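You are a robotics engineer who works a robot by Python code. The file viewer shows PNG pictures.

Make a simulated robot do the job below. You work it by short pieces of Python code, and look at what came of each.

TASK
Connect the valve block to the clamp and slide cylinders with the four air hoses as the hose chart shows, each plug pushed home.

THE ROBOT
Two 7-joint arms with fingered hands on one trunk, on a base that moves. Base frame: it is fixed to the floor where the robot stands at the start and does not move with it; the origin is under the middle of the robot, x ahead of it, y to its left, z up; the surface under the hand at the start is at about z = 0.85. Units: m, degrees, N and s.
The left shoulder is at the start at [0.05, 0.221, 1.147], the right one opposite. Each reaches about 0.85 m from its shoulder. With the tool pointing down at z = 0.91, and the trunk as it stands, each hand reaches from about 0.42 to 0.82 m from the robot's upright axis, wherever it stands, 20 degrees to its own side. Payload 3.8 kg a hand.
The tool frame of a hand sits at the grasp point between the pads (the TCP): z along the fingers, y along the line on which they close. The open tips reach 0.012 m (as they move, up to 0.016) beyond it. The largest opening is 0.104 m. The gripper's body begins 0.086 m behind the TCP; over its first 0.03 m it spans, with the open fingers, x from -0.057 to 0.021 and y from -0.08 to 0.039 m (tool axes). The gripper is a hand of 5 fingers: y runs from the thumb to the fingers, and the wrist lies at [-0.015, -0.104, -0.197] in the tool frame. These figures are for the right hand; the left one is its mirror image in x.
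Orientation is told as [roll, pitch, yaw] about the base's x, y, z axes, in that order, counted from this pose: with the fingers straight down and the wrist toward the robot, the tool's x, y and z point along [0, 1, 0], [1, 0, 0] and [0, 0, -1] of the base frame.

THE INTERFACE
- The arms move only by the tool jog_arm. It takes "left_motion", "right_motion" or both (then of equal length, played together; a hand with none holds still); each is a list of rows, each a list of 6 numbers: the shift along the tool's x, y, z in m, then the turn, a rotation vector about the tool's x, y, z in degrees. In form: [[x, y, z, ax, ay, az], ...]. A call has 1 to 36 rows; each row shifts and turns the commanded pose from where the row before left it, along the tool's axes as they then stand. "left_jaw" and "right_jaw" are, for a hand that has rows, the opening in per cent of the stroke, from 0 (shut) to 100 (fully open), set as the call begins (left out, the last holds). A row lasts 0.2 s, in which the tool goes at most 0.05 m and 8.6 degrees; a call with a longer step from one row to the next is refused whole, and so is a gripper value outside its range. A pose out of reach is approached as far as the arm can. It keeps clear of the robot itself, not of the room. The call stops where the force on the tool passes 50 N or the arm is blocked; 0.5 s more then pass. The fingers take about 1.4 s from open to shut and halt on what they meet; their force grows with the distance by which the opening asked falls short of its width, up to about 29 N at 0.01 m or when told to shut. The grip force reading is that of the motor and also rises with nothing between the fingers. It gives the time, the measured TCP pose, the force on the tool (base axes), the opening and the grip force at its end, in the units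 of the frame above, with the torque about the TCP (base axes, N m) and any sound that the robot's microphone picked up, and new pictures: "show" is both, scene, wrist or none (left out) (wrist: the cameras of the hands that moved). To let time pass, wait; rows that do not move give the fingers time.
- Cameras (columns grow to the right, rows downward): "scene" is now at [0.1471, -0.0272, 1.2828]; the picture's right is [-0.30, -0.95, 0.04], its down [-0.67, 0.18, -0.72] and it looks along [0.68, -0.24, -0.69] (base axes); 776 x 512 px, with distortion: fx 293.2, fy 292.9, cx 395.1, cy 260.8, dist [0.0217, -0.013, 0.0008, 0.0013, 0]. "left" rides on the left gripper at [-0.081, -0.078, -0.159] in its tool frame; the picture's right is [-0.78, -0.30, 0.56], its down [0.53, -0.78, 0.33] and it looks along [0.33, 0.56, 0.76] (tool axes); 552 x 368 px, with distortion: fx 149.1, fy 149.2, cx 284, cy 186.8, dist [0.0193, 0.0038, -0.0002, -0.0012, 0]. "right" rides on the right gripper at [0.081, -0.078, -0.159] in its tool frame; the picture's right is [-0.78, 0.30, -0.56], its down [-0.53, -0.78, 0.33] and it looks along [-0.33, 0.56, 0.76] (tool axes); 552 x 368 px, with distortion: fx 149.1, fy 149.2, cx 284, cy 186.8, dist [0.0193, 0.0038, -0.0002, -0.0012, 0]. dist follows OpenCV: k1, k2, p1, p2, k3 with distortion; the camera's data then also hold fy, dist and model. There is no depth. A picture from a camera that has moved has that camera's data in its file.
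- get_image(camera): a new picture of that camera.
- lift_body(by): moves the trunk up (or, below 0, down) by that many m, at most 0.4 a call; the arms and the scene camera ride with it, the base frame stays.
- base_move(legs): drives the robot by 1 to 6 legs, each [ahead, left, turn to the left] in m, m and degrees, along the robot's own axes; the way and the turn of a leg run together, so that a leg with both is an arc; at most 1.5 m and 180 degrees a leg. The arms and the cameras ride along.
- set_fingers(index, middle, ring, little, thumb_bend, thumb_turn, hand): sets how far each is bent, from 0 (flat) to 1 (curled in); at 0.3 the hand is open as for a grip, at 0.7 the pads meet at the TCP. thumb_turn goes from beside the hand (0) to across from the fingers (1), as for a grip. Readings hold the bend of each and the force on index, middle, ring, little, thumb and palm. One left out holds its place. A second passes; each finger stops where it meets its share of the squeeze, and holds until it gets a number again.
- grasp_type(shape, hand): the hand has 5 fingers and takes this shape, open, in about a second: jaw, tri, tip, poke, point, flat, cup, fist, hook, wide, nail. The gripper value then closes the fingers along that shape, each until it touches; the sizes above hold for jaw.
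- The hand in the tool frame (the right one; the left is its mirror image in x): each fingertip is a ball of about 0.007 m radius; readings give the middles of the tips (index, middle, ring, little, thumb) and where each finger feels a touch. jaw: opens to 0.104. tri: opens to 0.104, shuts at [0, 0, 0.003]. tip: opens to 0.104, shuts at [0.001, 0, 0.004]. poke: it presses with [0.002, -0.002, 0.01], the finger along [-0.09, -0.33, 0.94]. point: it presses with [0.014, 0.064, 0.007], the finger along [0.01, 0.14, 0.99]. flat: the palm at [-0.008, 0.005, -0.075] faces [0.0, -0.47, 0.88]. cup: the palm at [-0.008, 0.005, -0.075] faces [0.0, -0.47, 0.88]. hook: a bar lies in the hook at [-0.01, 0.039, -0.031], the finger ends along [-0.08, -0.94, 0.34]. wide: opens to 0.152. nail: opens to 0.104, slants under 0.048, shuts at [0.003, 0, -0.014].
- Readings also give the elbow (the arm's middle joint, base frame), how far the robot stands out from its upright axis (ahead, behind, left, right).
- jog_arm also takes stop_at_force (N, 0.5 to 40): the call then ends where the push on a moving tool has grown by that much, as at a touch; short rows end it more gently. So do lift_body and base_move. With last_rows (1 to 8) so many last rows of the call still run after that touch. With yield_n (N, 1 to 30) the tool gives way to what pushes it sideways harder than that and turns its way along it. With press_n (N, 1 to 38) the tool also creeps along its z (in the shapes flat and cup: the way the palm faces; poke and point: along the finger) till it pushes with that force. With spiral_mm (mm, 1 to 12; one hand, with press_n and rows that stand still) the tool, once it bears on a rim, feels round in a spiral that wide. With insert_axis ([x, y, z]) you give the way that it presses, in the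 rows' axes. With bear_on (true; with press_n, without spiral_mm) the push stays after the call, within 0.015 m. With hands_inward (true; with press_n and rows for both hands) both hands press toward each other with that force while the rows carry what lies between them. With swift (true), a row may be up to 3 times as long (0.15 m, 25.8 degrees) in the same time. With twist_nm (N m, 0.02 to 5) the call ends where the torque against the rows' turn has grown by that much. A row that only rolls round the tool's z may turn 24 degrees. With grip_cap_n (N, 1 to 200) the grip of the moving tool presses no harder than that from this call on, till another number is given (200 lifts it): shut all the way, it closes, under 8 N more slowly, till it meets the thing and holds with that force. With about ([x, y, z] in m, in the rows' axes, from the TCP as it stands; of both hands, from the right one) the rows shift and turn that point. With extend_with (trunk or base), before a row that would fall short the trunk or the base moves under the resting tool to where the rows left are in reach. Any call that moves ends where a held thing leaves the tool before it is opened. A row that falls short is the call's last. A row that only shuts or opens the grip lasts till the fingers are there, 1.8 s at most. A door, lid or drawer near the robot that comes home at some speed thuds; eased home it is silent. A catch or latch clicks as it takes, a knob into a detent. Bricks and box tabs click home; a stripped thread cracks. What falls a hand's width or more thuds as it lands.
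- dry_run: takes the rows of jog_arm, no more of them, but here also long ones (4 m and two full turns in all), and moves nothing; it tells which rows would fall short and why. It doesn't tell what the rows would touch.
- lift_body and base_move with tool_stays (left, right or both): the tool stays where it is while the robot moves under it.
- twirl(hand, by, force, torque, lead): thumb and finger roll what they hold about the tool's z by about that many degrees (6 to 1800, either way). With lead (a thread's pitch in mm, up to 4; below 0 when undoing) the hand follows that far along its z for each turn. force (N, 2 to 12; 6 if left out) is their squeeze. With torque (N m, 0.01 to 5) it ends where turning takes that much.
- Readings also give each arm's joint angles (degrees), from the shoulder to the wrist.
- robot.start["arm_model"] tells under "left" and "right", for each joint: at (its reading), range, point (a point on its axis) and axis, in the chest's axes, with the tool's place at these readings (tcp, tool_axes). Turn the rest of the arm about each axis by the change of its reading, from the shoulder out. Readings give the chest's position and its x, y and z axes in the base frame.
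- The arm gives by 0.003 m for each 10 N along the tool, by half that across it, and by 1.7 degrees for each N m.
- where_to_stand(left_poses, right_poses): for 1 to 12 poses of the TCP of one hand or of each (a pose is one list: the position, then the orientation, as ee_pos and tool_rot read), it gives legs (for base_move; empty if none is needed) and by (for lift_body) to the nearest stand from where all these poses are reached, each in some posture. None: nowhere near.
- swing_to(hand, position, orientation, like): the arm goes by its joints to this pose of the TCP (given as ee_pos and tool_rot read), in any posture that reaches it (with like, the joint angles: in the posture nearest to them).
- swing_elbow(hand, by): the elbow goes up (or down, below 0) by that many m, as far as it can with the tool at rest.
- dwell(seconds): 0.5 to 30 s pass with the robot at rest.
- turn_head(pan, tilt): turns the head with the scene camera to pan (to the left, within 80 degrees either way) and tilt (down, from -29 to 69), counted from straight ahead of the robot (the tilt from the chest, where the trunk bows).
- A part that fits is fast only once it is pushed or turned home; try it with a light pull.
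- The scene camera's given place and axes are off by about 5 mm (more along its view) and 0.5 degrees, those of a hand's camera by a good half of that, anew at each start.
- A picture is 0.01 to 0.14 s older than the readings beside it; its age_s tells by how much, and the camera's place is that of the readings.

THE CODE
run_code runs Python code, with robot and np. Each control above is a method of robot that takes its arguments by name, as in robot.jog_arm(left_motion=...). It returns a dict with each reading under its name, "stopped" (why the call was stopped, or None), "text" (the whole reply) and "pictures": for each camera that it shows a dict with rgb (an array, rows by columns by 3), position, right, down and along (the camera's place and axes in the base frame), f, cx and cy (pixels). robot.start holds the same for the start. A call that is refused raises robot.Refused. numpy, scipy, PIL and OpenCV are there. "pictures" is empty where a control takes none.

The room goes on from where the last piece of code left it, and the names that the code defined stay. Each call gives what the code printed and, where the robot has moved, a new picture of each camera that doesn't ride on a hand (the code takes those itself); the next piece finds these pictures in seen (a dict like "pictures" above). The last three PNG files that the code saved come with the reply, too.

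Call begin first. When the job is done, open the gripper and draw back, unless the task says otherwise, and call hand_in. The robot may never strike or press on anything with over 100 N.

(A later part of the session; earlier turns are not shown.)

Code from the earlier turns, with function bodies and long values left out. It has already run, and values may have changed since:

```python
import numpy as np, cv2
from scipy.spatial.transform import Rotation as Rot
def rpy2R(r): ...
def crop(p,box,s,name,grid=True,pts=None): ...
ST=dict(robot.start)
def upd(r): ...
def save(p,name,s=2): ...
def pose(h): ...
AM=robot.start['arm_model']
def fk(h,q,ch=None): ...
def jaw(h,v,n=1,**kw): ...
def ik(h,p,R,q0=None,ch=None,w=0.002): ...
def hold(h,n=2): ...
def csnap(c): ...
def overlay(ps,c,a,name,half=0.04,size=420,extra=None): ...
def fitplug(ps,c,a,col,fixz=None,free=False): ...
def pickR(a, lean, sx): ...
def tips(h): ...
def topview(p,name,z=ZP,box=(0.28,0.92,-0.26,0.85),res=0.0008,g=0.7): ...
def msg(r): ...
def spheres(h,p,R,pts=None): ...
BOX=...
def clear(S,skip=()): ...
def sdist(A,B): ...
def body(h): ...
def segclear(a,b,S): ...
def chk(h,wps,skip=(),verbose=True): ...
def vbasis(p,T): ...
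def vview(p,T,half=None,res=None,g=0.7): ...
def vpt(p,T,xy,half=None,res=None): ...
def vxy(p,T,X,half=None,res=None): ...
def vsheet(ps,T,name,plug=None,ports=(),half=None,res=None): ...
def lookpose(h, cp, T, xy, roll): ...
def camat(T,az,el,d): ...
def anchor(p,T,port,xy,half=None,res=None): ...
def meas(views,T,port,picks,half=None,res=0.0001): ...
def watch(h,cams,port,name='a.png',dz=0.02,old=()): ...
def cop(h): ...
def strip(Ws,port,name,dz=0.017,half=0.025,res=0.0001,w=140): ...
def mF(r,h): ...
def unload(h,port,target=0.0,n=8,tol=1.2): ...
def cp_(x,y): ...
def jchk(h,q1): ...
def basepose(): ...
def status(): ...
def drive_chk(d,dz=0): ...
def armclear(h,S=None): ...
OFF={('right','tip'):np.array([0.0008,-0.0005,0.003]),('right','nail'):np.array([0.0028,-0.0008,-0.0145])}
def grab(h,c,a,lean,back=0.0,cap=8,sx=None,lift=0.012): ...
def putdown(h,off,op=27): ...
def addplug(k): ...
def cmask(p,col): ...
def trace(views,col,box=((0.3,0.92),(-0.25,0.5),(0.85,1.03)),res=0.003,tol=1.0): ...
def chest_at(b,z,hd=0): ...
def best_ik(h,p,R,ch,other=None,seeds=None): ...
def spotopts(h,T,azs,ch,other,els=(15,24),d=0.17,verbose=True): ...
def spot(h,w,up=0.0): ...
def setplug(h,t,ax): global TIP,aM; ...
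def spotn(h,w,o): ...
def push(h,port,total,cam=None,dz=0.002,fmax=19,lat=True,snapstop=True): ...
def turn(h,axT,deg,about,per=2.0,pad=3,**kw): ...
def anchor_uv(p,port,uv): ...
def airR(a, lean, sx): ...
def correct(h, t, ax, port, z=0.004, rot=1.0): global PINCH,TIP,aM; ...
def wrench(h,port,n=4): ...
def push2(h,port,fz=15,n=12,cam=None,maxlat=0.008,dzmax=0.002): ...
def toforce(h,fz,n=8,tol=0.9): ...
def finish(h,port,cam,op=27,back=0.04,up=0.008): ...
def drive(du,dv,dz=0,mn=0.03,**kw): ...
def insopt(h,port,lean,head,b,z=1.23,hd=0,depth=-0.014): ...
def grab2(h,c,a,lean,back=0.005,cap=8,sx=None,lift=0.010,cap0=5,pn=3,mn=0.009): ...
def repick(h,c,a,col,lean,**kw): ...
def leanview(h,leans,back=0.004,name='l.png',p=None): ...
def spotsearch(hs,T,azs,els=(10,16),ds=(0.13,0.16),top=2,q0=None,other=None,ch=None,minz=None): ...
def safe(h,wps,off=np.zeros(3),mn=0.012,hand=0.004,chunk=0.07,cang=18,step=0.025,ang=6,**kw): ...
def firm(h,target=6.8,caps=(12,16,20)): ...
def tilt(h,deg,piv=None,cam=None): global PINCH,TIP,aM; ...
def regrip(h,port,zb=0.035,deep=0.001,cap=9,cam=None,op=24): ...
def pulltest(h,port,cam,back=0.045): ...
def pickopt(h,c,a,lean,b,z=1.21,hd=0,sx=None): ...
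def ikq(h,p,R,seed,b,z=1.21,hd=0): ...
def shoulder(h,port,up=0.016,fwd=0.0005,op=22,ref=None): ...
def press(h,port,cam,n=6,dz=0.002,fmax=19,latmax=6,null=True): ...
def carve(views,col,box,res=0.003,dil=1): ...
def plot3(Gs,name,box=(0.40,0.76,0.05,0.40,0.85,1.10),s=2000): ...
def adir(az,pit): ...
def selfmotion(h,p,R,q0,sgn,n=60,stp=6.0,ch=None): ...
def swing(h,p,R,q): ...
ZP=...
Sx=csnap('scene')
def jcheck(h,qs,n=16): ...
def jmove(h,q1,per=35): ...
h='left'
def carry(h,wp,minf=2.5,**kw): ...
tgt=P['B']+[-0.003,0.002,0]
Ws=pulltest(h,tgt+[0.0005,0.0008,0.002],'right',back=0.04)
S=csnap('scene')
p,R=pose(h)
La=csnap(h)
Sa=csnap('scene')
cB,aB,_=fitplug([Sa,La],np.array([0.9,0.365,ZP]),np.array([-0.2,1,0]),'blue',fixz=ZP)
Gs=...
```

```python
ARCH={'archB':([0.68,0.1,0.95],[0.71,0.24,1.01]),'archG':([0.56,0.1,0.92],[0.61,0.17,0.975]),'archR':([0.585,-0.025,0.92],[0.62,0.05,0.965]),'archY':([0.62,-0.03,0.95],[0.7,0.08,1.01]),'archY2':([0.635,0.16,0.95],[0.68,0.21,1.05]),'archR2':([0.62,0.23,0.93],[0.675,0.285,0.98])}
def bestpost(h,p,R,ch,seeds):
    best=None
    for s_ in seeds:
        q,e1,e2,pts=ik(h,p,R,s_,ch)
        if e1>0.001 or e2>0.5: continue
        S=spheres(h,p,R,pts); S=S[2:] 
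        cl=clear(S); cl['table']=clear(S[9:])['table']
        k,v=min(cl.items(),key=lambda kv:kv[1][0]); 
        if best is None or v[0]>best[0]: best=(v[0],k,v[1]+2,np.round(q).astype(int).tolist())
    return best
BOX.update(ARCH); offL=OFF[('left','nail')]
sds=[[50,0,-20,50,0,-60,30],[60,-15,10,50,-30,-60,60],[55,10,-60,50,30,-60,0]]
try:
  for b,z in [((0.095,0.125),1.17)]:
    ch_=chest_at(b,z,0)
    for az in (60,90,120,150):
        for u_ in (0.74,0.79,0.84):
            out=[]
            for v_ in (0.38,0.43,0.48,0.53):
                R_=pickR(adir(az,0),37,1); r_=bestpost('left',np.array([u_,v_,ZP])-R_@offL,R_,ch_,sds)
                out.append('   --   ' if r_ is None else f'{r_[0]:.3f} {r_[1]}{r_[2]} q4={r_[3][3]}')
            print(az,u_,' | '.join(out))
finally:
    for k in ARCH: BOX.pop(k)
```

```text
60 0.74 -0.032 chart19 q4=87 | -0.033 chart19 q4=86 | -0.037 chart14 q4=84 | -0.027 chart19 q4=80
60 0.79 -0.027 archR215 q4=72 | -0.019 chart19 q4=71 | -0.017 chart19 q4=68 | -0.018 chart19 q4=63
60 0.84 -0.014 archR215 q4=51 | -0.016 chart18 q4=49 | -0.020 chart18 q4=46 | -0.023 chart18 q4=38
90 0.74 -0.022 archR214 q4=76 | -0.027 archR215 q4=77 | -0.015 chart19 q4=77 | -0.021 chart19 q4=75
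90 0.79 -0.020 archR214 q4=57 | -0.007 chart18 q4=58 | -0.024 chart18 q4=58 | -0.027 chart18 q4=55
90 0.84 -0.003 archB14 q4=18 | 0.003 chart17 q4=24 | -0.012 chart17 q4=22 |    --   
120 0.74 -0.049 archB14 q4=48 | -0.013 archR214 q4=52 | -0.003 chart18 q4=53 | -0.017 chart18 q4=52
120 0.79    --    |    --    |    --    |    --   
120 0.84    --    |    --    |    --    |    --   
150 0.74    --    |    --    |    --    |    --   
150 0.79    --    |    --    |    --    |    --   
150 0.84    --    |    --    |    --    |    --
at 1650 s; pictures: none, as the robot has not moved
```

```python
print([k for k in ST if 'stand' in k or 'out' in k], [ST[k] for k in ST if 'stand' in k])
RG={k:np.array(AM[k]['range']) for k in ('left','right')}
def score(h,p,R,pts):
    S=spheres(h,p,R,pts); cl=clear(S[2:]); cl={k:(v[0],v[1]+2) for k,v in cl.items()}; t=clear(S[11:])['table']; cl['table']=(t[0],t[1]+11)
    k,v=min(cl.items(),key=lambda kv:kv[1][0]); return v[0],k,v[1]
def manifold(h,p,R,ch,seeds,stp=14,n=22):
    out=[]
    for s_ in seeds:
        q0,e1,e2,pts=ik(h,p,R,s_,ch)
        if e1<0.001 and e2<0.5: break
    else: return out
    def e(q):
        pp,RR,_=fk(h,q,ch); return np.r_[(pp-p)*5,Rot.from_matrix(RR@R.T).as_rotvec()]
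    def J(q):
        e0=e(q); return np.array([(e(q+d)-e0)/0.01 for d in np.eye(7)*0.01]).T
    for sg in (1,-1):
        q=q0.copy(); prev=None; part=[]
        for i in range(n):
            Jq=J(q); Ji=np.linalg.pinv(Jq)
            for k in range(3): q=q-Ji@e(q)
            if (q<RG[h][:,0]+4).any() or (q>RG[h][:,1]-4).any() or np.linalg.norm(e(q))>0.01: break
            pts=fk(h,q,ch)[2]
            if i or sg==1: part.append((score(h,p,R,pts),q.copy(),pts[3].copy()))
            v=np.linalg.svd(Jq)[2][-1]
            if prev is None: v=v*np.sign(v[2])*sg
            elif v@prev<0: v=-v
            prev=v; q=q+v*stp
        out=part[::-1]+out if sg==-1 else part
    return out
BOX.update(ARCH)
try:
  for b,z,hd_ in [((0.03,0.03),1.21,-30),((0.05,0.08),1.21,-35)]:
    ch_=chest_at(b,z,hd_); print(b,z,hd_)
    for az in (70,90,120):
        for u_ in (0.76,0.81):
            out=[]
            for v_ in (0.42,0.47):
                R_=pickR(adir(az,0),37,1); m=manifold('left',np.array([u_,v_,ZP])-R_@offL,R_,ch_,[[60,30,-50,60,10,-60,30],[50,20,-20,50,0,-60,30]])
                if m: bb=max(m,key=lambda x:x[0][0]); out.append(f'{bb[0]} q={np.round(bb[1]).astype(int).tolist()} el={np.round(bb[2],2)}')
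                else: out.append('--')
            print(az,u_,' | '.join(out))
finally:
    for k in ARCH: BOX.pop(k)
```

```text
['stands out', "left joints allow a turn about the tool's z of", "right joints allow a turn about the tool's z of", 'right hand out of reach, approached as far as the arm can', 'left hand out of reach, approached as far as the arm can'] [[0.687, 0.381, 0.456, 0.505]]
(0.03, 0.03) 1.21 -30
70 0.76 (-0.012, 'archR2', 15) q=[12, 34, 31, 76, 11, -52, -33] el=[0.3  0.33 0.98] | (-0.001, 'valve', 15) q=[44, 15, 71, 70, -9, -51, -82] el=[0.38 0.21 1.  ]
70 0.81 (-0.012, 'archR2', 15) q=[27, 37, 26, 59, 8, -47, -37] el=[0.36 0.31 1.01] | (0.002, 'valve', 15) q=[47, 25, 63, 51, -11, -44, -74] el=[0.4  0.24 1.03]
90 0.76 (-0.026, 'archR2', 15) q=[105, 73, -141, 71, 41, -45, 55] el=[0.4  0.39 1.2 ] | (-0.001, 'valve', 15) q=[23, 31, 35, 66, -12, -55, -19] el=[0.34 0.3  0.99]
90 0.81 (0.005, 'archR2', 14) q=[34, 52, -13, 52, 8, -54, 11] el=[0.38 0.34 1.06] | (0.031, 'archR2', 15) q=[74, 21, 100, 45, -76, -24, -53] el=[0.44 0.2  1.11]
120 0.76 (-0.009, 'archB', 14) q=[96, 56, -141, 49, 69, -61, 62] el=[0.44 0.31 1.19] | (0.019, 'archR2', 19) q=[72, 17, 94, 44, -115, -40, 8] el=[0.44 0.18 1.1 ]
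120 0.81 -- | --
(0.05, 0.08) 1.21 -35
70 0.76 (-0.012, 'archR2', 15) q=[10, 21, 43, 89, 2, -58, -38] el=[0.31 0.32 0.94] | (-0.001, 'valve', 15) q=[32, 11, 68, 84, -5, -56, -73] el=[0.36 0.23 0.96]
70 0.81 (-0.012, 'archR2', 15) q=[19, 27, 39, 75, 1, -53, -38] el=[0.36 0.32 0.97] | (0.002, 'valve', 15) q=[36, 19, 63, 70, -7, -51, -68] el=[0.39 0.25 0.98]
90 0.76 (-0.026, 'archR2', 15) q=[106, 84, -136, 84, 33, -56, 58] el=[0.41 0.45 1.2 ] | (-0.001, 'valve', 15) q=[19, 20, 47, 81, -19, -60, -24] el=[0.34 0.29 0.95]
90 0.81 (0.005, 'archR2', 14) q=[20, 35, 23, 69, -12, -62, -2] el=[0.38 0.34 0.99] | (0.031, 'archR2', 15) q=[79, 13, 108, 65, -64, -22, -73] el=[0.47 0.17 1.12]
120 0.76 (-0.009, 'archB', 14) q=[103, 66, -142, 66, 60, -70, 71] el=[0.47 0.38 1.2 ] | (0.019, 'archR2', 14) q=[87, 12, 117, 64, -145, -26, 14] el=[0.48 0.16 1.15]
120 0.81 (0.019, 'archB', 14) q=[93, 54, -141, 43, 74, -62, 61] el=[0.49 0.32 1.18] | (0.03, 'archY2', 18) q=[82, 24, 117, 39, -153, -38, 24] el=[0.49 0.22 1.14]
at 1650 s; pictures: none, as the robot has not moved
```

```python
BOX.update(ARCH)
try:
    ch_=chest_at((0.04,0.02),1.21,-32)
    for name,c_,R_ in [('pick',[0.815,0.445,ZP],pickR(adir(85,0),37,1)),('hose',[0.862,0.352,0.854],rpy2R([0,-12,60])),('hose2',[0.862,0.352,0.854],rpy2R([-12,-5,70])),('drag',[0.765,0.42,0.856],rpy2R([10,-5,60]))]:
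        m=manifold('left',np.array(c_)-R_@offL,R_,ch_,[[60,30,-50,60,10,-60,30],[50,20,-20,50,0,-60,90]]); print(name,len(m))
        for x in m[::3]: print('  ',x[0],np.round(x[1]).astype(int).tolist(),np.round(x[2],2))
finally:
    for k in ARCH: BOX.pop(k)
```

```text
pick 30
   (-0.02, 'chart', 18) [98, 70, -140, 54, 52, -30, 43] [0.43 0.36 1.19]
   (-0.027, 'chart', 18) [77, 75, -106, 54, 45, -35, 35] [0.41 0.37 1.17]
   (-0.031, 'chart', 18) [54, 74, -72, 54, 39, -39, 28] [0.4  0.38 1.14]
   (-0.03, 'chart', 18) [33, 70, -38, 54, 31, -43, 20] [0.39 0.38 1.11]
   (-0.02, 'chart', 18) [22, 58, -6, 54, 17, -48, 5] [0.38 0.36 1.07]
   (0.007, 'chart', 18) [26, 42, 22, 54, -1, -50, -14] [0.38 0.31 1.02]
   (0.011, 'archR2', 19) [37, 28, 47, 54, -20, -47, -34] [0.39 0.24 1.01]
   (0.006, 'archR2', 19) [53, 19, 72, 54, -38, -39, -54] [0.42 0.19 1.04]
   (0.017, 'archR2', 15) [71, 18, 98, 54, -55, -28, -73] [0.45 0.16 1.1 ]
   (0.017, 'archR2', 15) [88, 24, 123, 54, -69, -14, -92] [0.47 0.18 1.16]
hose 0
hose2 28
   (0.006, 'archY2', 19) [86, 46, -142, 25, 93, -48, 105] [0.47 0.24 1.15]
   (0.008, 'archB', 19) [78, 49, -110, 25, 68, -53, 103] [0.46 0.26 1.14]
   (0.005, 'archB', 19) [69, 50, -77, 25, 44, -58, 100] [0.46 0.26 1.12]
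   (-0.0, 'archB', 19) [61, 47, -44, 25, 20, -61, 94] [0.45 0.26 1.1 ]
   (-0.005, 'archB', 19) [56, 41, -13, 25, -6, -61, 87] [0.45 0.24 1.09]
   (-0.009, 'archB', 19) [57, 34, 18, 25, -33, -59, 81] [0.45 0.23 1.08]
   (-0.01, 'archB', 19) [61, 27, 47, 25, -62, -54, 75] [0.45 0.2  1.09]
   (-0.012, 'archY2', 18) [68, 24, 74, 25, -91, -48, 73] [0.46 0.19 1.1 ]
   (-0.013, 'archY2', 19) [76, 24, 101, 25, -123, -42, 76] [0.46 0.19 1.12]
   (-0.011, 'archY2', 19) [82, 26, 125, 25, -155, -39, 82] [0.47 0.19 1.13]
drag 31
   (0.009, 'plate', 3) [100, 67, -138, 56, 69, -62, 95] [0.44 0.34 1.2 ]
   (0.004, 'chart', 18) [80, 71, -105, 56, 56, -69, 92] [0.42 0.36 1.17]
   (0.002, 'chart', 18) [58, 71, -72, 56, 45, -74, 87] [0.41 0.36 1.14]
   (0.004, 'chart', 18) [39, 66, -39, 56, 31, -78, 81] [0.4  0.36 1.11]
   (0.009, 'plate', 3) [29, 55, -8, 56, 10, -82, 71] [0.39 0.34 1.06]
   (0.009, 'plate', 3) [31, 40, 17, 56, -16, -81, 57] [0.39 0.29 1.02]
   (0.004, 'archR2', 19) [40, 26, 41, 56, -42, -74, 44] [0.4  0.22 1.01]
   (0.009, 'plate', 3) [54, 16, 65, 56, -68, -62, 35] [0.42 0.17 1.04]
   (0.007, 'archY2', 19) [69, 12, 88, 56, -96, -49, 33] [0.45 0.13 1.09]
   (0.008, 'archY2', 19) [83, 14, 110, 56, -126, -37, 39] [0.46 0.13 1.14]
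   (0.009, 'plate', 3) [94, 20, 127, 56, -158, -31, 54] [0.47 0.15 1.18]
at 1650 s; pictures: none, as the robot has not moved
```

```python
print({k:ST[k] for k in ST if 'head' in k})
S0=csnap('scene'); hd0=np.degrees(np.arctan2(S0['along'][1],S0['along'][0])); print(S0['along'],hd0)
r=upd(robot.turn_head(pan=0,tilt=69)); Sd=csnap('scene'); save(Sd,'a.png',1.5)
topview(Sd,'b.png',z=0.0,box=(-0.2,0.9,-0.7,0.9),res=0.0016)
topview(Sd,'c.png',z=0.25,box=(-0.2,0.9,-0.7,0.9),res=0.0016)
```

```text
{'robot x, y, heading': [-0.0194, 0.0353, -31.5], 'head pan, tilt': [0.1, 41.9]}
[ 0.6898 -0.0013 -0.724 ] -0.1066670880750204
at 1652 s; pictures: scene, a.png, b.png, c.png
```

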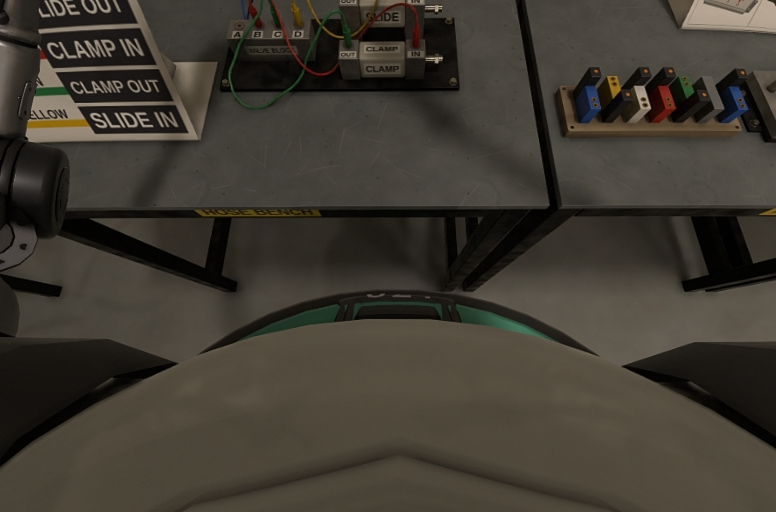

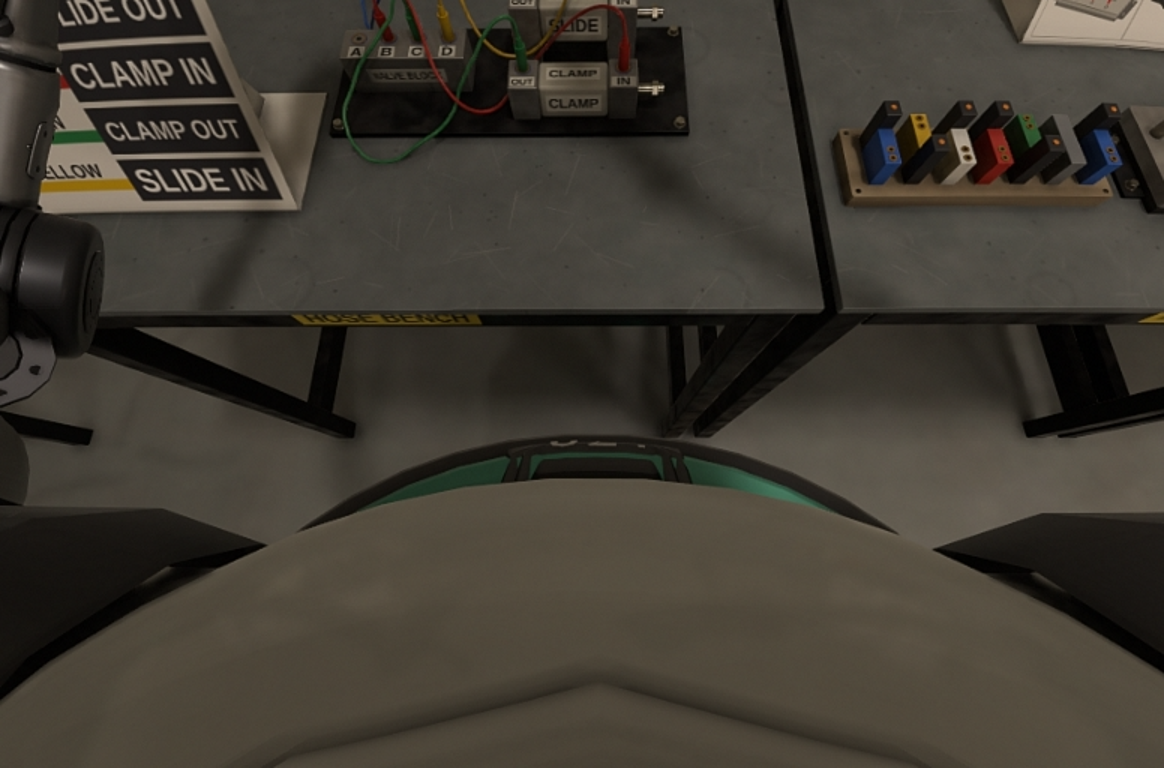

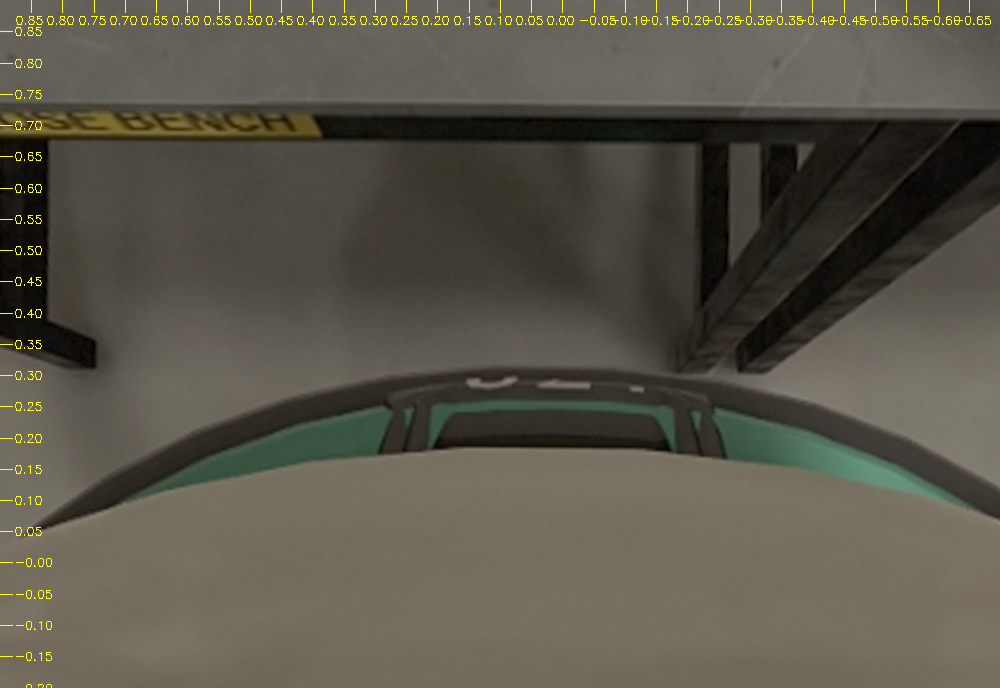

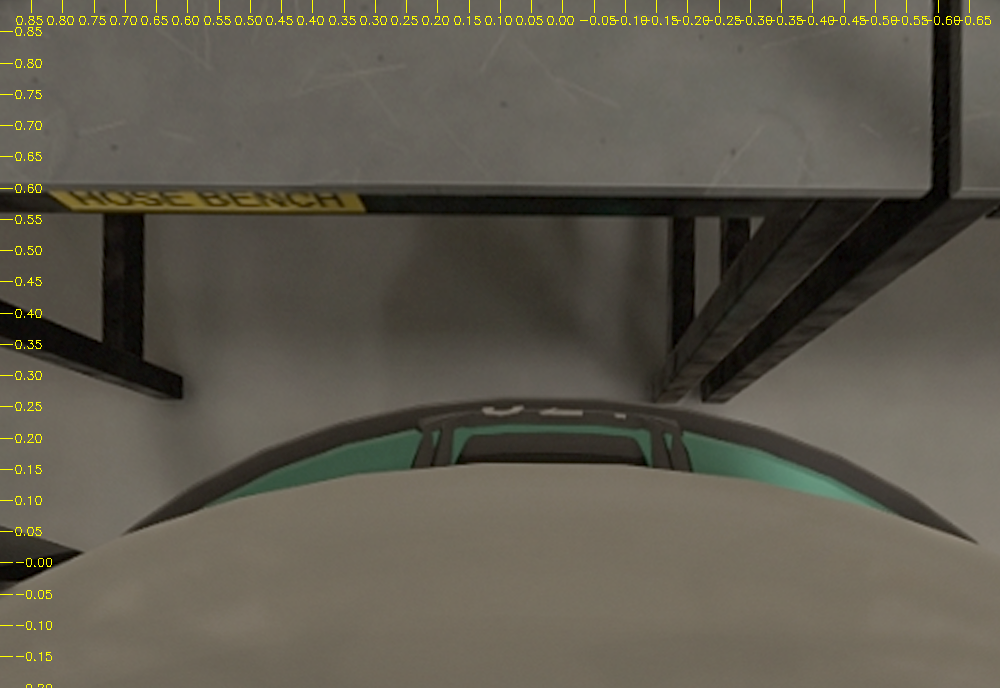

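```python
BOX.update(ARCH)
def summ(h,c_,R_,ch_,q3=(-60,-30,0)):
    p_=np.array(c_)-R_@offL; m=manifold(h,p_,R_,ch_,[[45,50,-30,60,10,-50,30],[50,40,-20,50,0,-60,90]],stp=15,n=8); out=[]
    if not m: return '--'
    for t in q3:
        x=min(m,key=lambda x:abs(x[1][2]-t)); S=spheres(h,p_,R_,fk(h,x[1],ch_)[2]); cl=clear(S[2:])
        ar=min([(v[0],k,v[1]+2) for k,v in cl.items() if k.startswith('arch')])
        out.append(f"q3={x[1][2]:.0f} q4={x[1][3]:.0f} ch={cl['chart'][0]:.3f} {ar}")
    return ' | '.join(out)
try:
    for b,hd_ in [((0.06,0.02),-35),((0.03,-0.03),-35),((0.04,-0.02),-45)]:
        ch_=chest_at(b,1.21,hd_); print(b,hd_)
        for c_,az in [([0.82,0.39,ZP],90),([0.82,0.41,ZP],90),([0.80,0.41,ZP],105),([0.84,0.41,ZP],75)]:
            print('  ',c_[:2],az,summ('left',c_,pickR(adir(az,0),37,1),ch_))
        print('   hose',summ('left',[0.862,0.352,0.854],rpy2R([-10,-5,65]),ch_))
finally:
    for k in ARCH: BOX.pop(k)
```

```text
(0.06, 0.02) -35
   [0.82, 0.39] 90 q3=-55 q4=67 ch=0.006 (-0.001, 'archR2', 14) | q3=-31 q4=67 ch=0.006 (-0.001, 'archR2', 14) | q3=1 q4=67 ch=0.013 (-0.001, 'archR2', 14)
   [0.82, 0.41] 90 q3=-56 q4=65 ch=-0.005 (0.006, 'archR2', 14) | q3=-32 q4=65 ch=-0.006 (0.006, 'archR2', 14) | q3=0 q4=65 ch=0.005 (0.006, 'archR2', 14)
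   [0.8, 0.41] 105 q3=-63 q4=64 ch=0.012 (-0.002, 'archB', 14) | q3=-28 q4=64 ch=0.009 (-0.002, 'archB', 14) | q3=3 q4=64 ch=0.019 (-0.002, 'archB', 14)
   [0.84, 0.41] 75 q3=-60 q4=62 ch=-0.022 (0.016, 'archR2', 15) | q3=-25 q4=62 ch=-0.021 (0.016, 'archR2', 15) | q3=-3 q4=62 ch=-0.016 (0.016, 'archR2', 15)
   hose q3=-56 q4=48 ch=0.034 (0.009, 'archB', 14) | q3=-32 q4=48 ch=0.038 (0.009, 'archB', 14) | q3=0 q4=48 ch=0.057 (-0.002, 'archB', 19)
(0.03, -0.03) -35
   [0.82, 0.39] 90 q3=-64 q4=48 ch=0.039 (-0.001, 'archR2', 14) | q3=-28 q4=48 ch=0.041 (-0.001, 'archR2', 14) | q3=-5 q4=48 ch=0.049 (-0.001, 'archR2', 14)
   [0.82, 0.41] 90 q3=-64 q4=45 ch=0.029 (0.006, 'archR2', 14) | q3=-27 q4=45 ch=0.031 (0.006, 'archR2', 14) | q3=-4 q4=45 ch=0.039 (0.006, 'archR2', 14)
   [0.8, 0.41] 105 q3=-62 q4=44 ch=0.048 (-0.002, 'archB', 14) | q3=-26 q4=44 ch=0.051 (-0.002, 'archB', 14) | q3=-4 q4=44 ch=0.060 (-0.002, 'archB', 14)
   [0.84, 0.41] 75 q3=-64 q4=39 ch=0.016 (0.016, 'archR2', 15) | q3=-27 q4=39 ch=0.018 (0.016, 'archR2', 15) | q3=-3 q4=39 ch=0.025 (0.016, 'archR2', 15)
   hose --
(0.04, -0.02) -45
   [0.82, 0.39] 90 q3=-57 q4=61 ch=0.038 (-0.001, 'archR2', 14) | q3=-27 q4=61 ch=0.040 (-0.001, 'archR2', 14) | q3=-13 q4=61 ch=0.045 (-0.001, 'archR2', 14)
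   [0.82, 0.41] 90 q3=14 q4=58 ch=0.020 (0.006, 'archR2', 14) | q3=14 q4=58 ch=0.020 (0.006, 'archR2', 14) | q3=14 q4=58 ch=0.020 (0.006, 'archR2', 14)
   [0.8, 0.41] 105 q3=-64 q4=59 ch=0.043 (-0.002, 'archB', 14) | q3=-31 q4=59 ch=0.042 (-0.002, 'archB', 14) | q3=-0 q4=59 ch=0.038 (-0.002, 'archB', 14)
   [0.84, 0.41] 75 q3=13 q4=54 ch=0.006 (0.016, 'archR2', 15) | q3=13 q4=54 ch=0.006 (0.016, 'archR2', 15) | q3=13 q4=54 ch=0.006 (0.016, 'archR2', 15)
   hose q3=-63 q4=43 ch=0.072 (0.009, 'archB', 14) | q3=-27 q4=43 ch=0.070 (0.009, 'archB', 14) | q3=-4 q4=43 ch=0.074 (0.002, 'archB', 19)
at 1652 s; pictures: none, as the robot has not moved
```

```python
safe('left',[([0.58,0.22,1.14],rpy2R([-30,-10,40]))],mn=0.02,step=0.025)
def sweepcheck(du,dv,dth,n=8):
    b,hd_=basepose(); worst=(9,)
    for hh in ('left','right'):
        B=body(hh)
        for t in np.linspace(0,1,n+1)[1:]:
            Rz=Rot.from_euler('z',dth*t,degrees=True).as_matrix(); S_=B.copy(); o=np.r_[b,0]; S_[:,:3]=(B[:,:3]-o)@Rz.T+o+[du*t,dv*t,0]
            k,v=list(clear(S_).items())[0]
            if v[0]<worst[0]: worst=(v[0],hh,k,v[1],round(t,2))
    print('sweep',worst); return worst[0]
BOX.update(ARCH); ok=sweepcheck(0,0,-44)>0.03
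for k in ARCH: BOX.pop(k)
if ok:
    r=upd(robot.base_move(legs=[[0,0,-44]])); print(r['stopped'],msg(r)); status()
    r=upd(robot.turn_head(pan=55,tilt=42))
```

```text
left p [0.5785 0.2204 1.1395] [-30.   -9.6  40.2] q [58.1, 36.2, -31.3, 107.7, 22.6, -92.2, 79.4] clr (0.116, 'chart', 11) 0.168 ff [0.0, 0.0, 0.1, 0.0, 0.1, 0.0]
sweep (0.092, 'left', 'archY2', 0, np.float64(0.12))
None 
base (array([-0.034 ,  0.0234]), -44.4) chest [-0.0395  0.0275  1.2143] [-0.286, 0.17]
left [ 0.5445 -0.2609  1.1404] [-30. -10.  -4.] [58.1, 36.2, -31.4, 107.7, 22.5, -92.2, 79.5] [('plugCO', (0.162, 20)), ('table', (0.167, 20)), ('clamp', (0.174, 20))]
right [ 0.3646 -0.4802  1.2011] [-84. -23.  47.] [68.1, 50.1, -61.4, 107.9, -1.5, -14.5, 7.0] [('other', (0.235, 15)), ('table', (0.242, 15)), ('sign2', (0.316, 0))]
arm-arm 0.169
at 1658 s; pictures: scene
```

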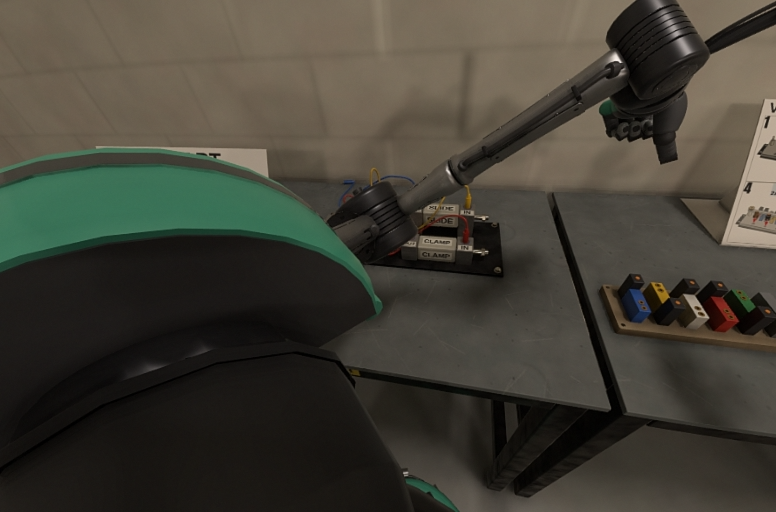

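```python
r=upd(robot.turn_head(pan=50,tilt=62)); Sd=csnap('scene'); save(Sd,'a.png',1.5)
topview(Sd,'b.png',z=0.15,box=(-0.1,0.6,-0.5,0.3),res=0.001)
```

```text
at 1659 s; pictures: scene, a.png, b.png
```

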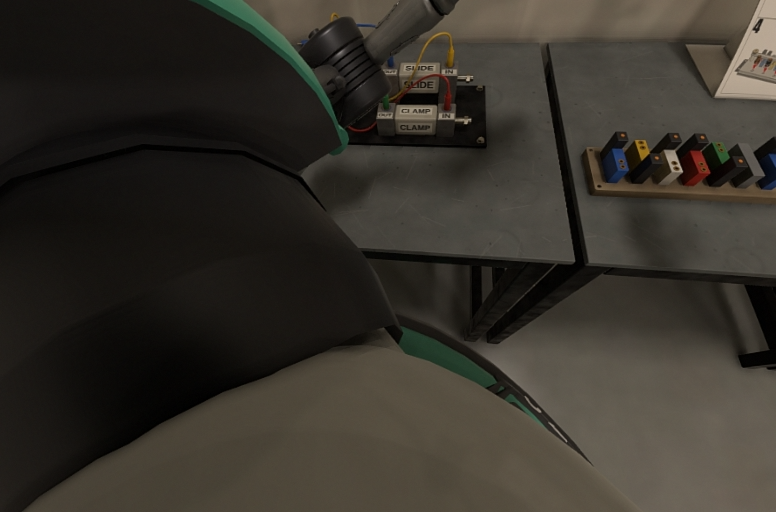

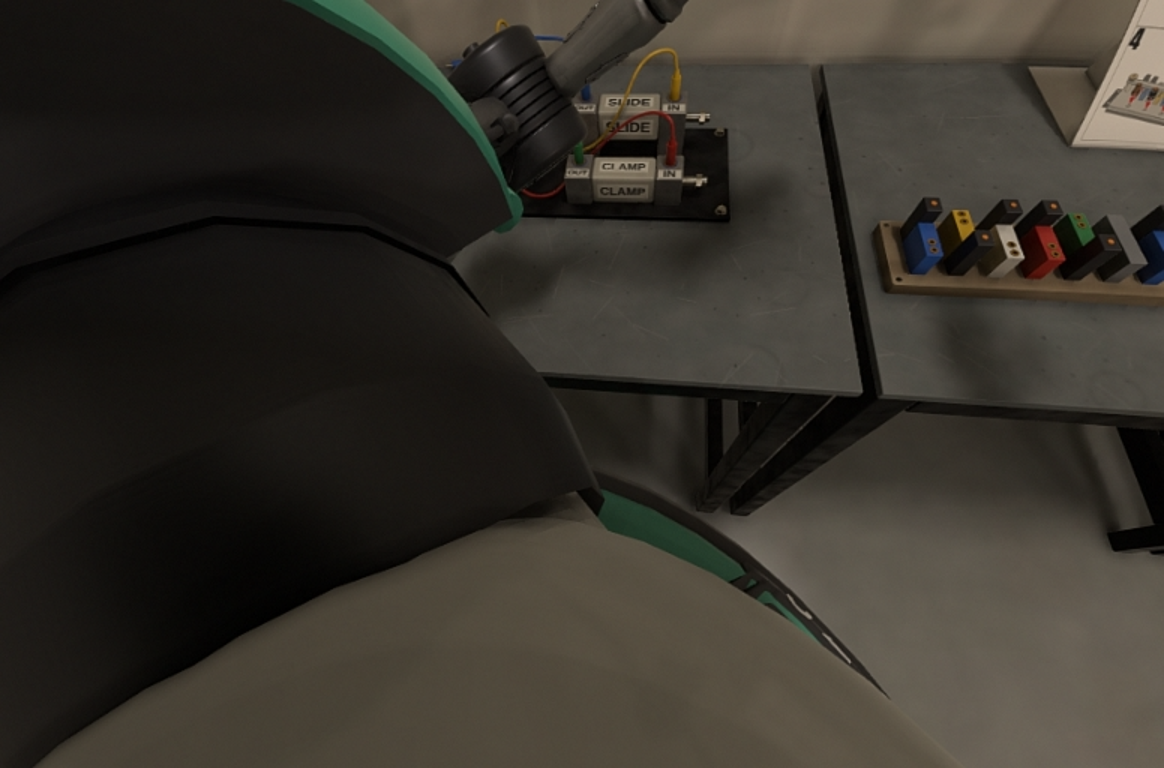

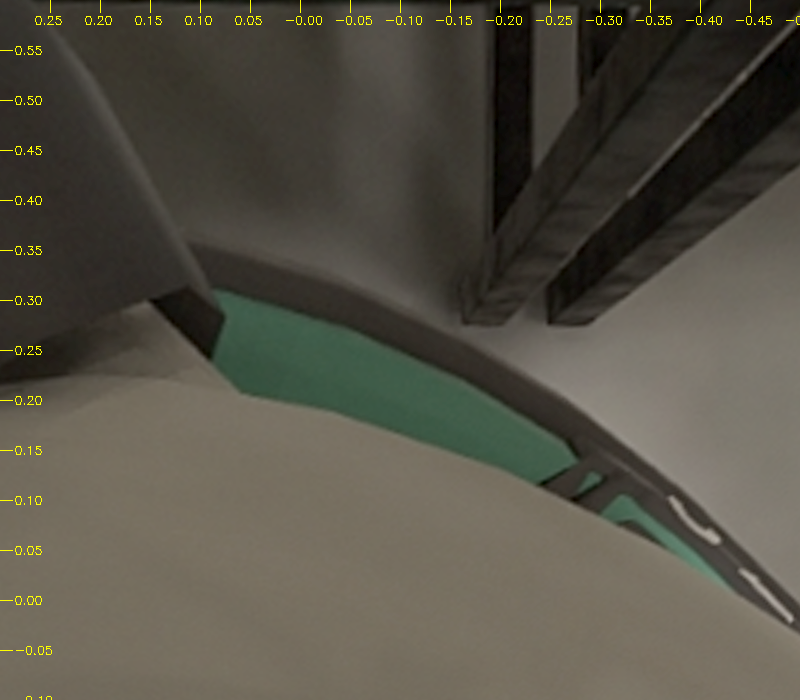

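```python
r=upd(robot.turn_head(pan=45,tilt=42))
t0=ST['time']; drive(0.04,-0.02); print(ST['time']-t0); t0=ST['time']
if not ST.get('stopped'): drive(0.03,-0.012); print(ST['time']-t0)
```

```text
None 
base (array([ 0.0037, -0.001 ]), -44.6) chest [-0.0023  0.0067  1.2139] [-0.286, 0.17]
left [ 0.5824 -0.2828  1.1408] [-30. -10.  -4.] [58.1, 36.2, -31.4, 107.7, 22.6, -92.2, 79.5] [('plugCO', (0.134, 20)), ('clamp', (0.152, 20)), ('plugCI', (0.162, 20))]
right [ 0.4044 -0.4993  1.2011] [-84. -23.  47.] [68.1, 50.0, -61.4, 107.9, -1.5, -14.6, 7.0] [('other', (0.207, 15)), ('table', (0.232, 15)), ('sign2', (0.273, 0))]
arm-arm 0.167
1.7000000000000455
None 
base (array([ 0.0329, -0.0097]), -44.50000000000001) chest [ 0.0319 -0.0058  1.2159] [-0.286, 0.17]
left [ 0.6167 -0.2961  1.1387] [-30.  -9.  -4.] [58.1, 36.2, -31.4, 107.7, 22.6, -92.2, 79.5] [('plugCO', (0.113, 20)), ('clamp', (0.136, 20)), ('plugCI', (0.137, 20))]
right [ 0.4364 -0.514   1.2002] [-84. -23.  47.] [68.1, 50.0, -61.4, 107.9, -1.5, -14.6, 7.0] [('other', (0.188, 15)), ('table', (0.229, 15)), ('sign2', (0.238, 0))]
arm-arm 0.169
1.400000000000091
at 1663 s; pictures: scene
```

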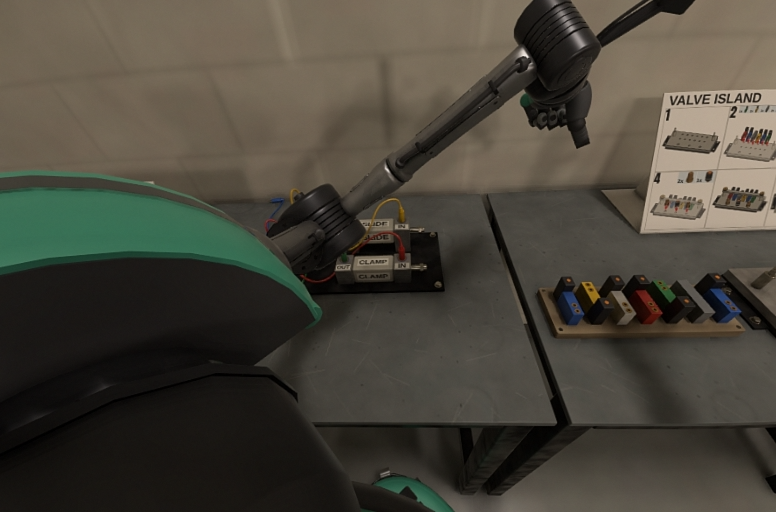

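```python
h='left'; off=offL; Rh=rpy2R([-10,-5,65]); gH=np.array([0.862,0.352,0.854])
BOX.update(ARCH)
wps=[([0.72,-0.05,1.14],rpy2R([-25,-10,20])),([0.76,0.18,1.13],rpy2R([-20,-10,50])),([0.80,0.31,1.06],rpy2R([-15,-8,62])),([0.84,0.345,0.94],Rh),(gH+[0,0,0.03]-Rh@off,Rh)]
for i in range(1,6): chk(h,wps[:i])
for k in ARCH: BOX.pop(k)
```

```text
chk [('archG', (0.068, 20)), ('chart', (0.088, 20)), ('archY2', (0.09, 20))] arm-arm 0.196 ikerr 0.0 q [ 32.  65.  -2. 116.  31. -96.  83.] | every row is in reach
chk [('archG', (0.068, 20)), ('chart', (0.076, 20)), ('archY2', (0.09, 20))] arm-arm 0.196 ikerr 0.0 q [   4.   60.   37.  110.   17. -106.   76.] | every row is in reach
chk [('archG', (0.068, 20)), ('chart', (0.076, 20)), ('archY2', (0.081, 3))] arm-arm 0.196 ikerr 0.0 q [ -2.  58.  44.  91.  11. -96.  72.] | every row is in reach
chk [('archY2', (0.039, 19)), ('wall', (0.046, 15)), ('archB', (0.059, 13))] arm-arm 0.196 ikerr 0.0 q [  8.  59.  28.  66.  10. -80.  76.] | every row is in reach
chk [('archY2', (0.011, 19)), ('archB', (0.013, 19)), ('table', (0.014, 0))] arm-arm 0.196 ikerr 0.0 q [ 21.  56.  18.  47.   5. -67.  77.] | every row is in reach
at 1663 s; pictures: scene
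```

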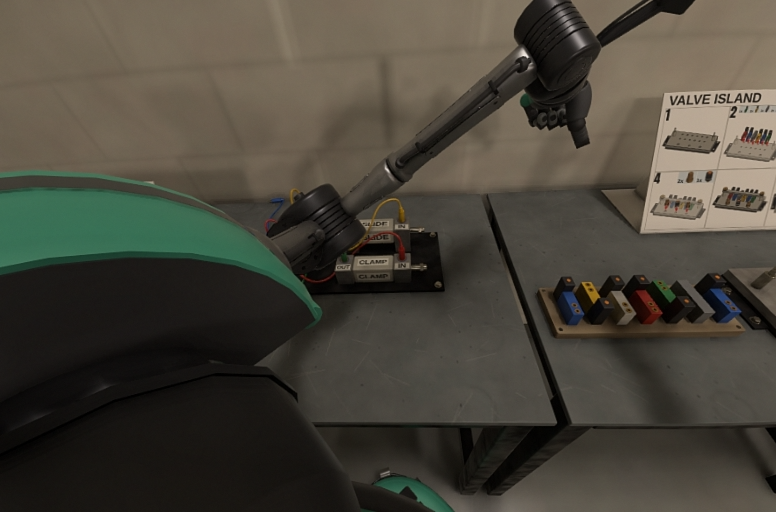

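```python
for w in wps[:4]:
    ok=safe(h,[w],mn=0.025,chunk=0.05,cang=12,step=0.02)
    if not ok: break
hold(h); La=csnap(h); save(La,'a.png',2); topview(La,'b.png',z=0.853,box=(0.70,0.94,0.24,0.48),res=0.0003); status()
```

```text
left p [ 0.72   -0.0498  1.1402] [-24.8  -9.8  20. ] q [33.8, 65.0, -2.6, 115.7, 32.2, -96.6, 82.5] clr (0.088, 'chart', 20) 0.373 ff [0.1, 0.0, 0.1, 0.0, 0.0, 0.0]
left p [0.7592 0.1772 1.1305] [-20.4 -10.1  50.1] q [2.6, 62.6, 37.6, 110.1, 19.0, -105.6, 77.3] clr (0.076, 'chart', 20) 0.502 ff [0.1, 0.1, 0.0, 0.0, 0.1, 0.1]
left p [0.7984 0.3088 1.062 ] [-15.4  -8.   62. ] q [-2.5, 59.2, 44.8, 91.3, 11.8, -95.8, 72.5] clr (0.078, 'chart', 20) 0.501 ff [0.0, 0.1, 0.1, 0.1, 0.0, 0.1]
left p [0.8413 0.3428 0.9404] [-10.2  -5.2  64.8] q [7.0, 60.5, 27.4, 66.0, 12.2, -80.5, 76.8] clr (0.046, 'wall', 15) 0.499 ff [0.0, 0.1, 0.1, 0.0, 0.1, 0.0]
base (array([ 0.0325, -0.0096]), -44.6) chest [ 0.0305 -0.0069  1.209 ] [-0.281, 0.176]
left [0.8409 0.3429 0.9405] [-10.  -5.  65.] [6.9, 60.5, 27.5, 66.1, 12.2, -80.6, 76.8] [('wall', (0.047, 15)), ('chart', (0.066, 17)), ('table', (0.085, 0))]
right [ 0.4341 -0.5129  1.2009] [-84. -23.  47.] [69.5, 50.4, -62.0, 108.2, -0.6, -14.9, 6.9] [('other', (0.19, 15)), ('table', (0.229, 15)), ('sign2', (0.241, 0))]
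arm-arm 0.499
at 1682 s; pictures: scene, a.png, b.png
```

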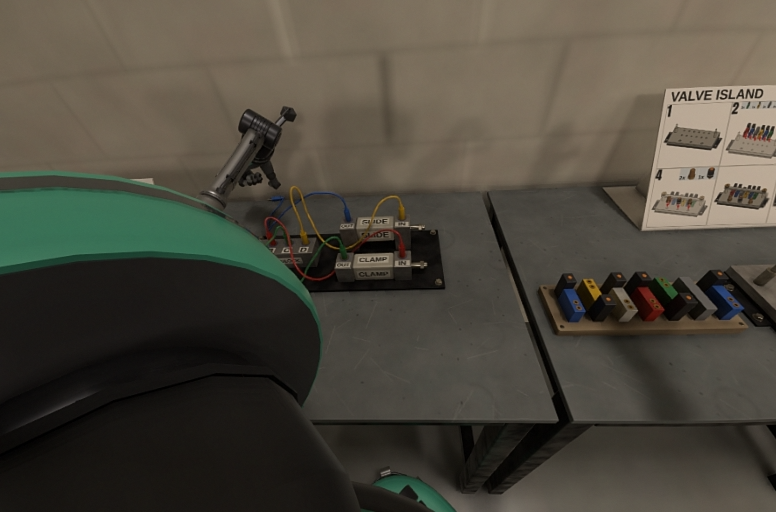

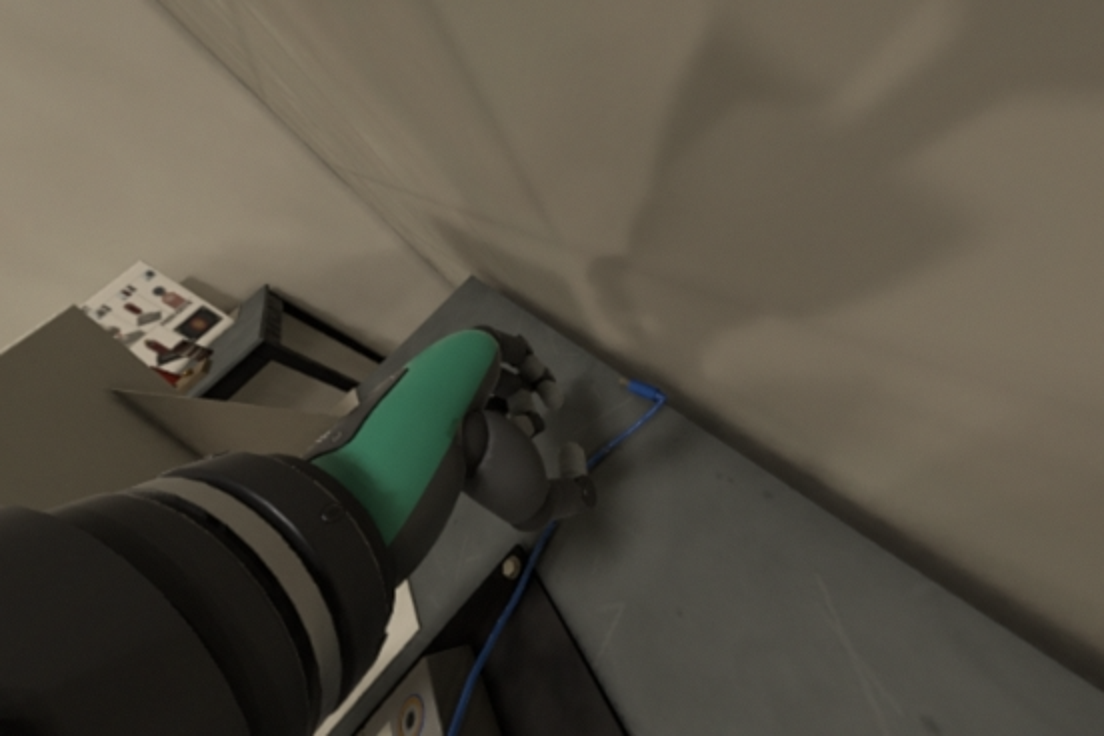

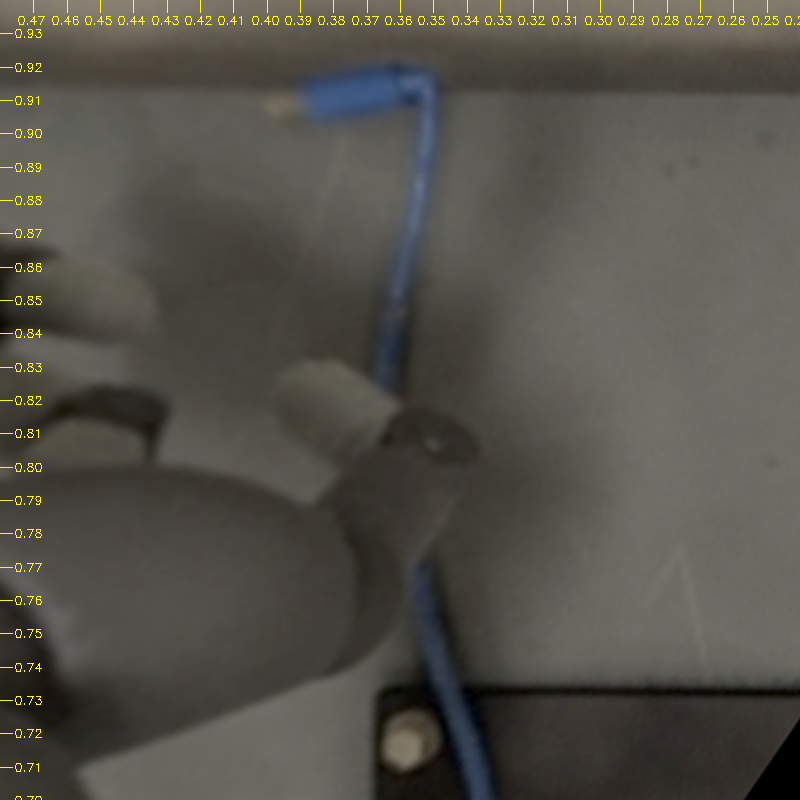

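```python
Rh=rpy2R([-16,0,70]); gH=np.array([0.862,0.358,0.8545])
BOX.update(ARCH)
ww=[(gH+[0,0,0.025],Rh),(gH,Rh),([0.81,0.38,0.858],rpy2R([-10,0,66])),([0.755,0.39,0.862],rpy2R([-2,0,62]))]
for i in range(1,5):
    chk(h,[(np.array(w[0])-w[1]@off,w[1]) for w in ww[:i]],skip=('table',))
for k in ARCH: BOX.pop(k)
```

```text
chk [('archB', (0.02, 19)), ('archY2', (0.026, 19)), ('wall', (0.026, 15))] arm-arm 0.495 ikerr 0.0 q [ 19.  57.  21.  46.  10. -66.  81.] | every row is in reach
chk [('archB', (0.005, 19)), ('archR2', (0.017, 19)), ('archY2', (0.023, 19))] arm-arm 0.493 ikerr 0.0 q [ 21.  56.  19.  42.   9. -62.  82.] | every row is in reach
chk [('archB', (0.005, 19)), ('archR2', (0.017, 19)), ('archY2', (0.023, 19))] arm-arm 0.493 ikerr 0.0 q [ -0.  54.  34.  60.  14. -70.  76.] | every row is in reach
chk [('plate', (-0.003, 3)), ('archB', (0.005, 19)), ('archR2', (0.014, 14))] arm-arm 0.493 ikerr 0.0 q [-14.  50.  43.  74.  15. -79.  69.] | every row is in reach
at 1682 s; pictures: scene
```

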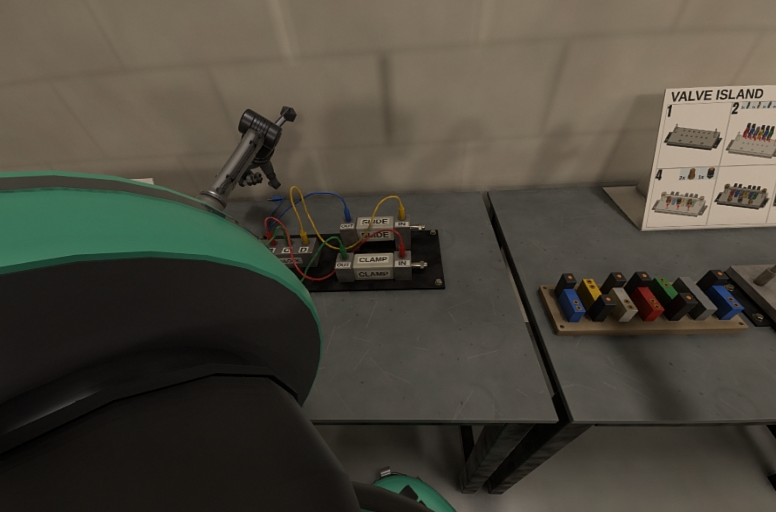

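```python
jaw(h,20)
ok=safe(h,[(gH+[0,0,0.022],Rh)],off,mn=0.015,chunk=0.04,step=0.015,stop_at_force=5); hold(h)
La=csnap(h); topview(La,'b.png',z=0.853,box=(0.80,0.94,0.29,0.43),res=0.0002); print(tips(h)[[0,4]]); crop(La,(240,150,360,270),6,'a.png')
```

```text
left p [0.8625 0.357  0.8767] [-15.7  -0.2  69.8] q [19.7, 56.8, 20.2, 45.8, 9.9, -65.2, 80.7] clr (0.025, 'wall', 15) 0.495 ff [0.0, 0.1, 0.0, 0.0, 0.1, 0.1]
[[0.8691 0.3747 0.8746]
 [0.8564 0.3413 0.8765]]
at 1688 s; pictures: scene, b.png, a.png
```

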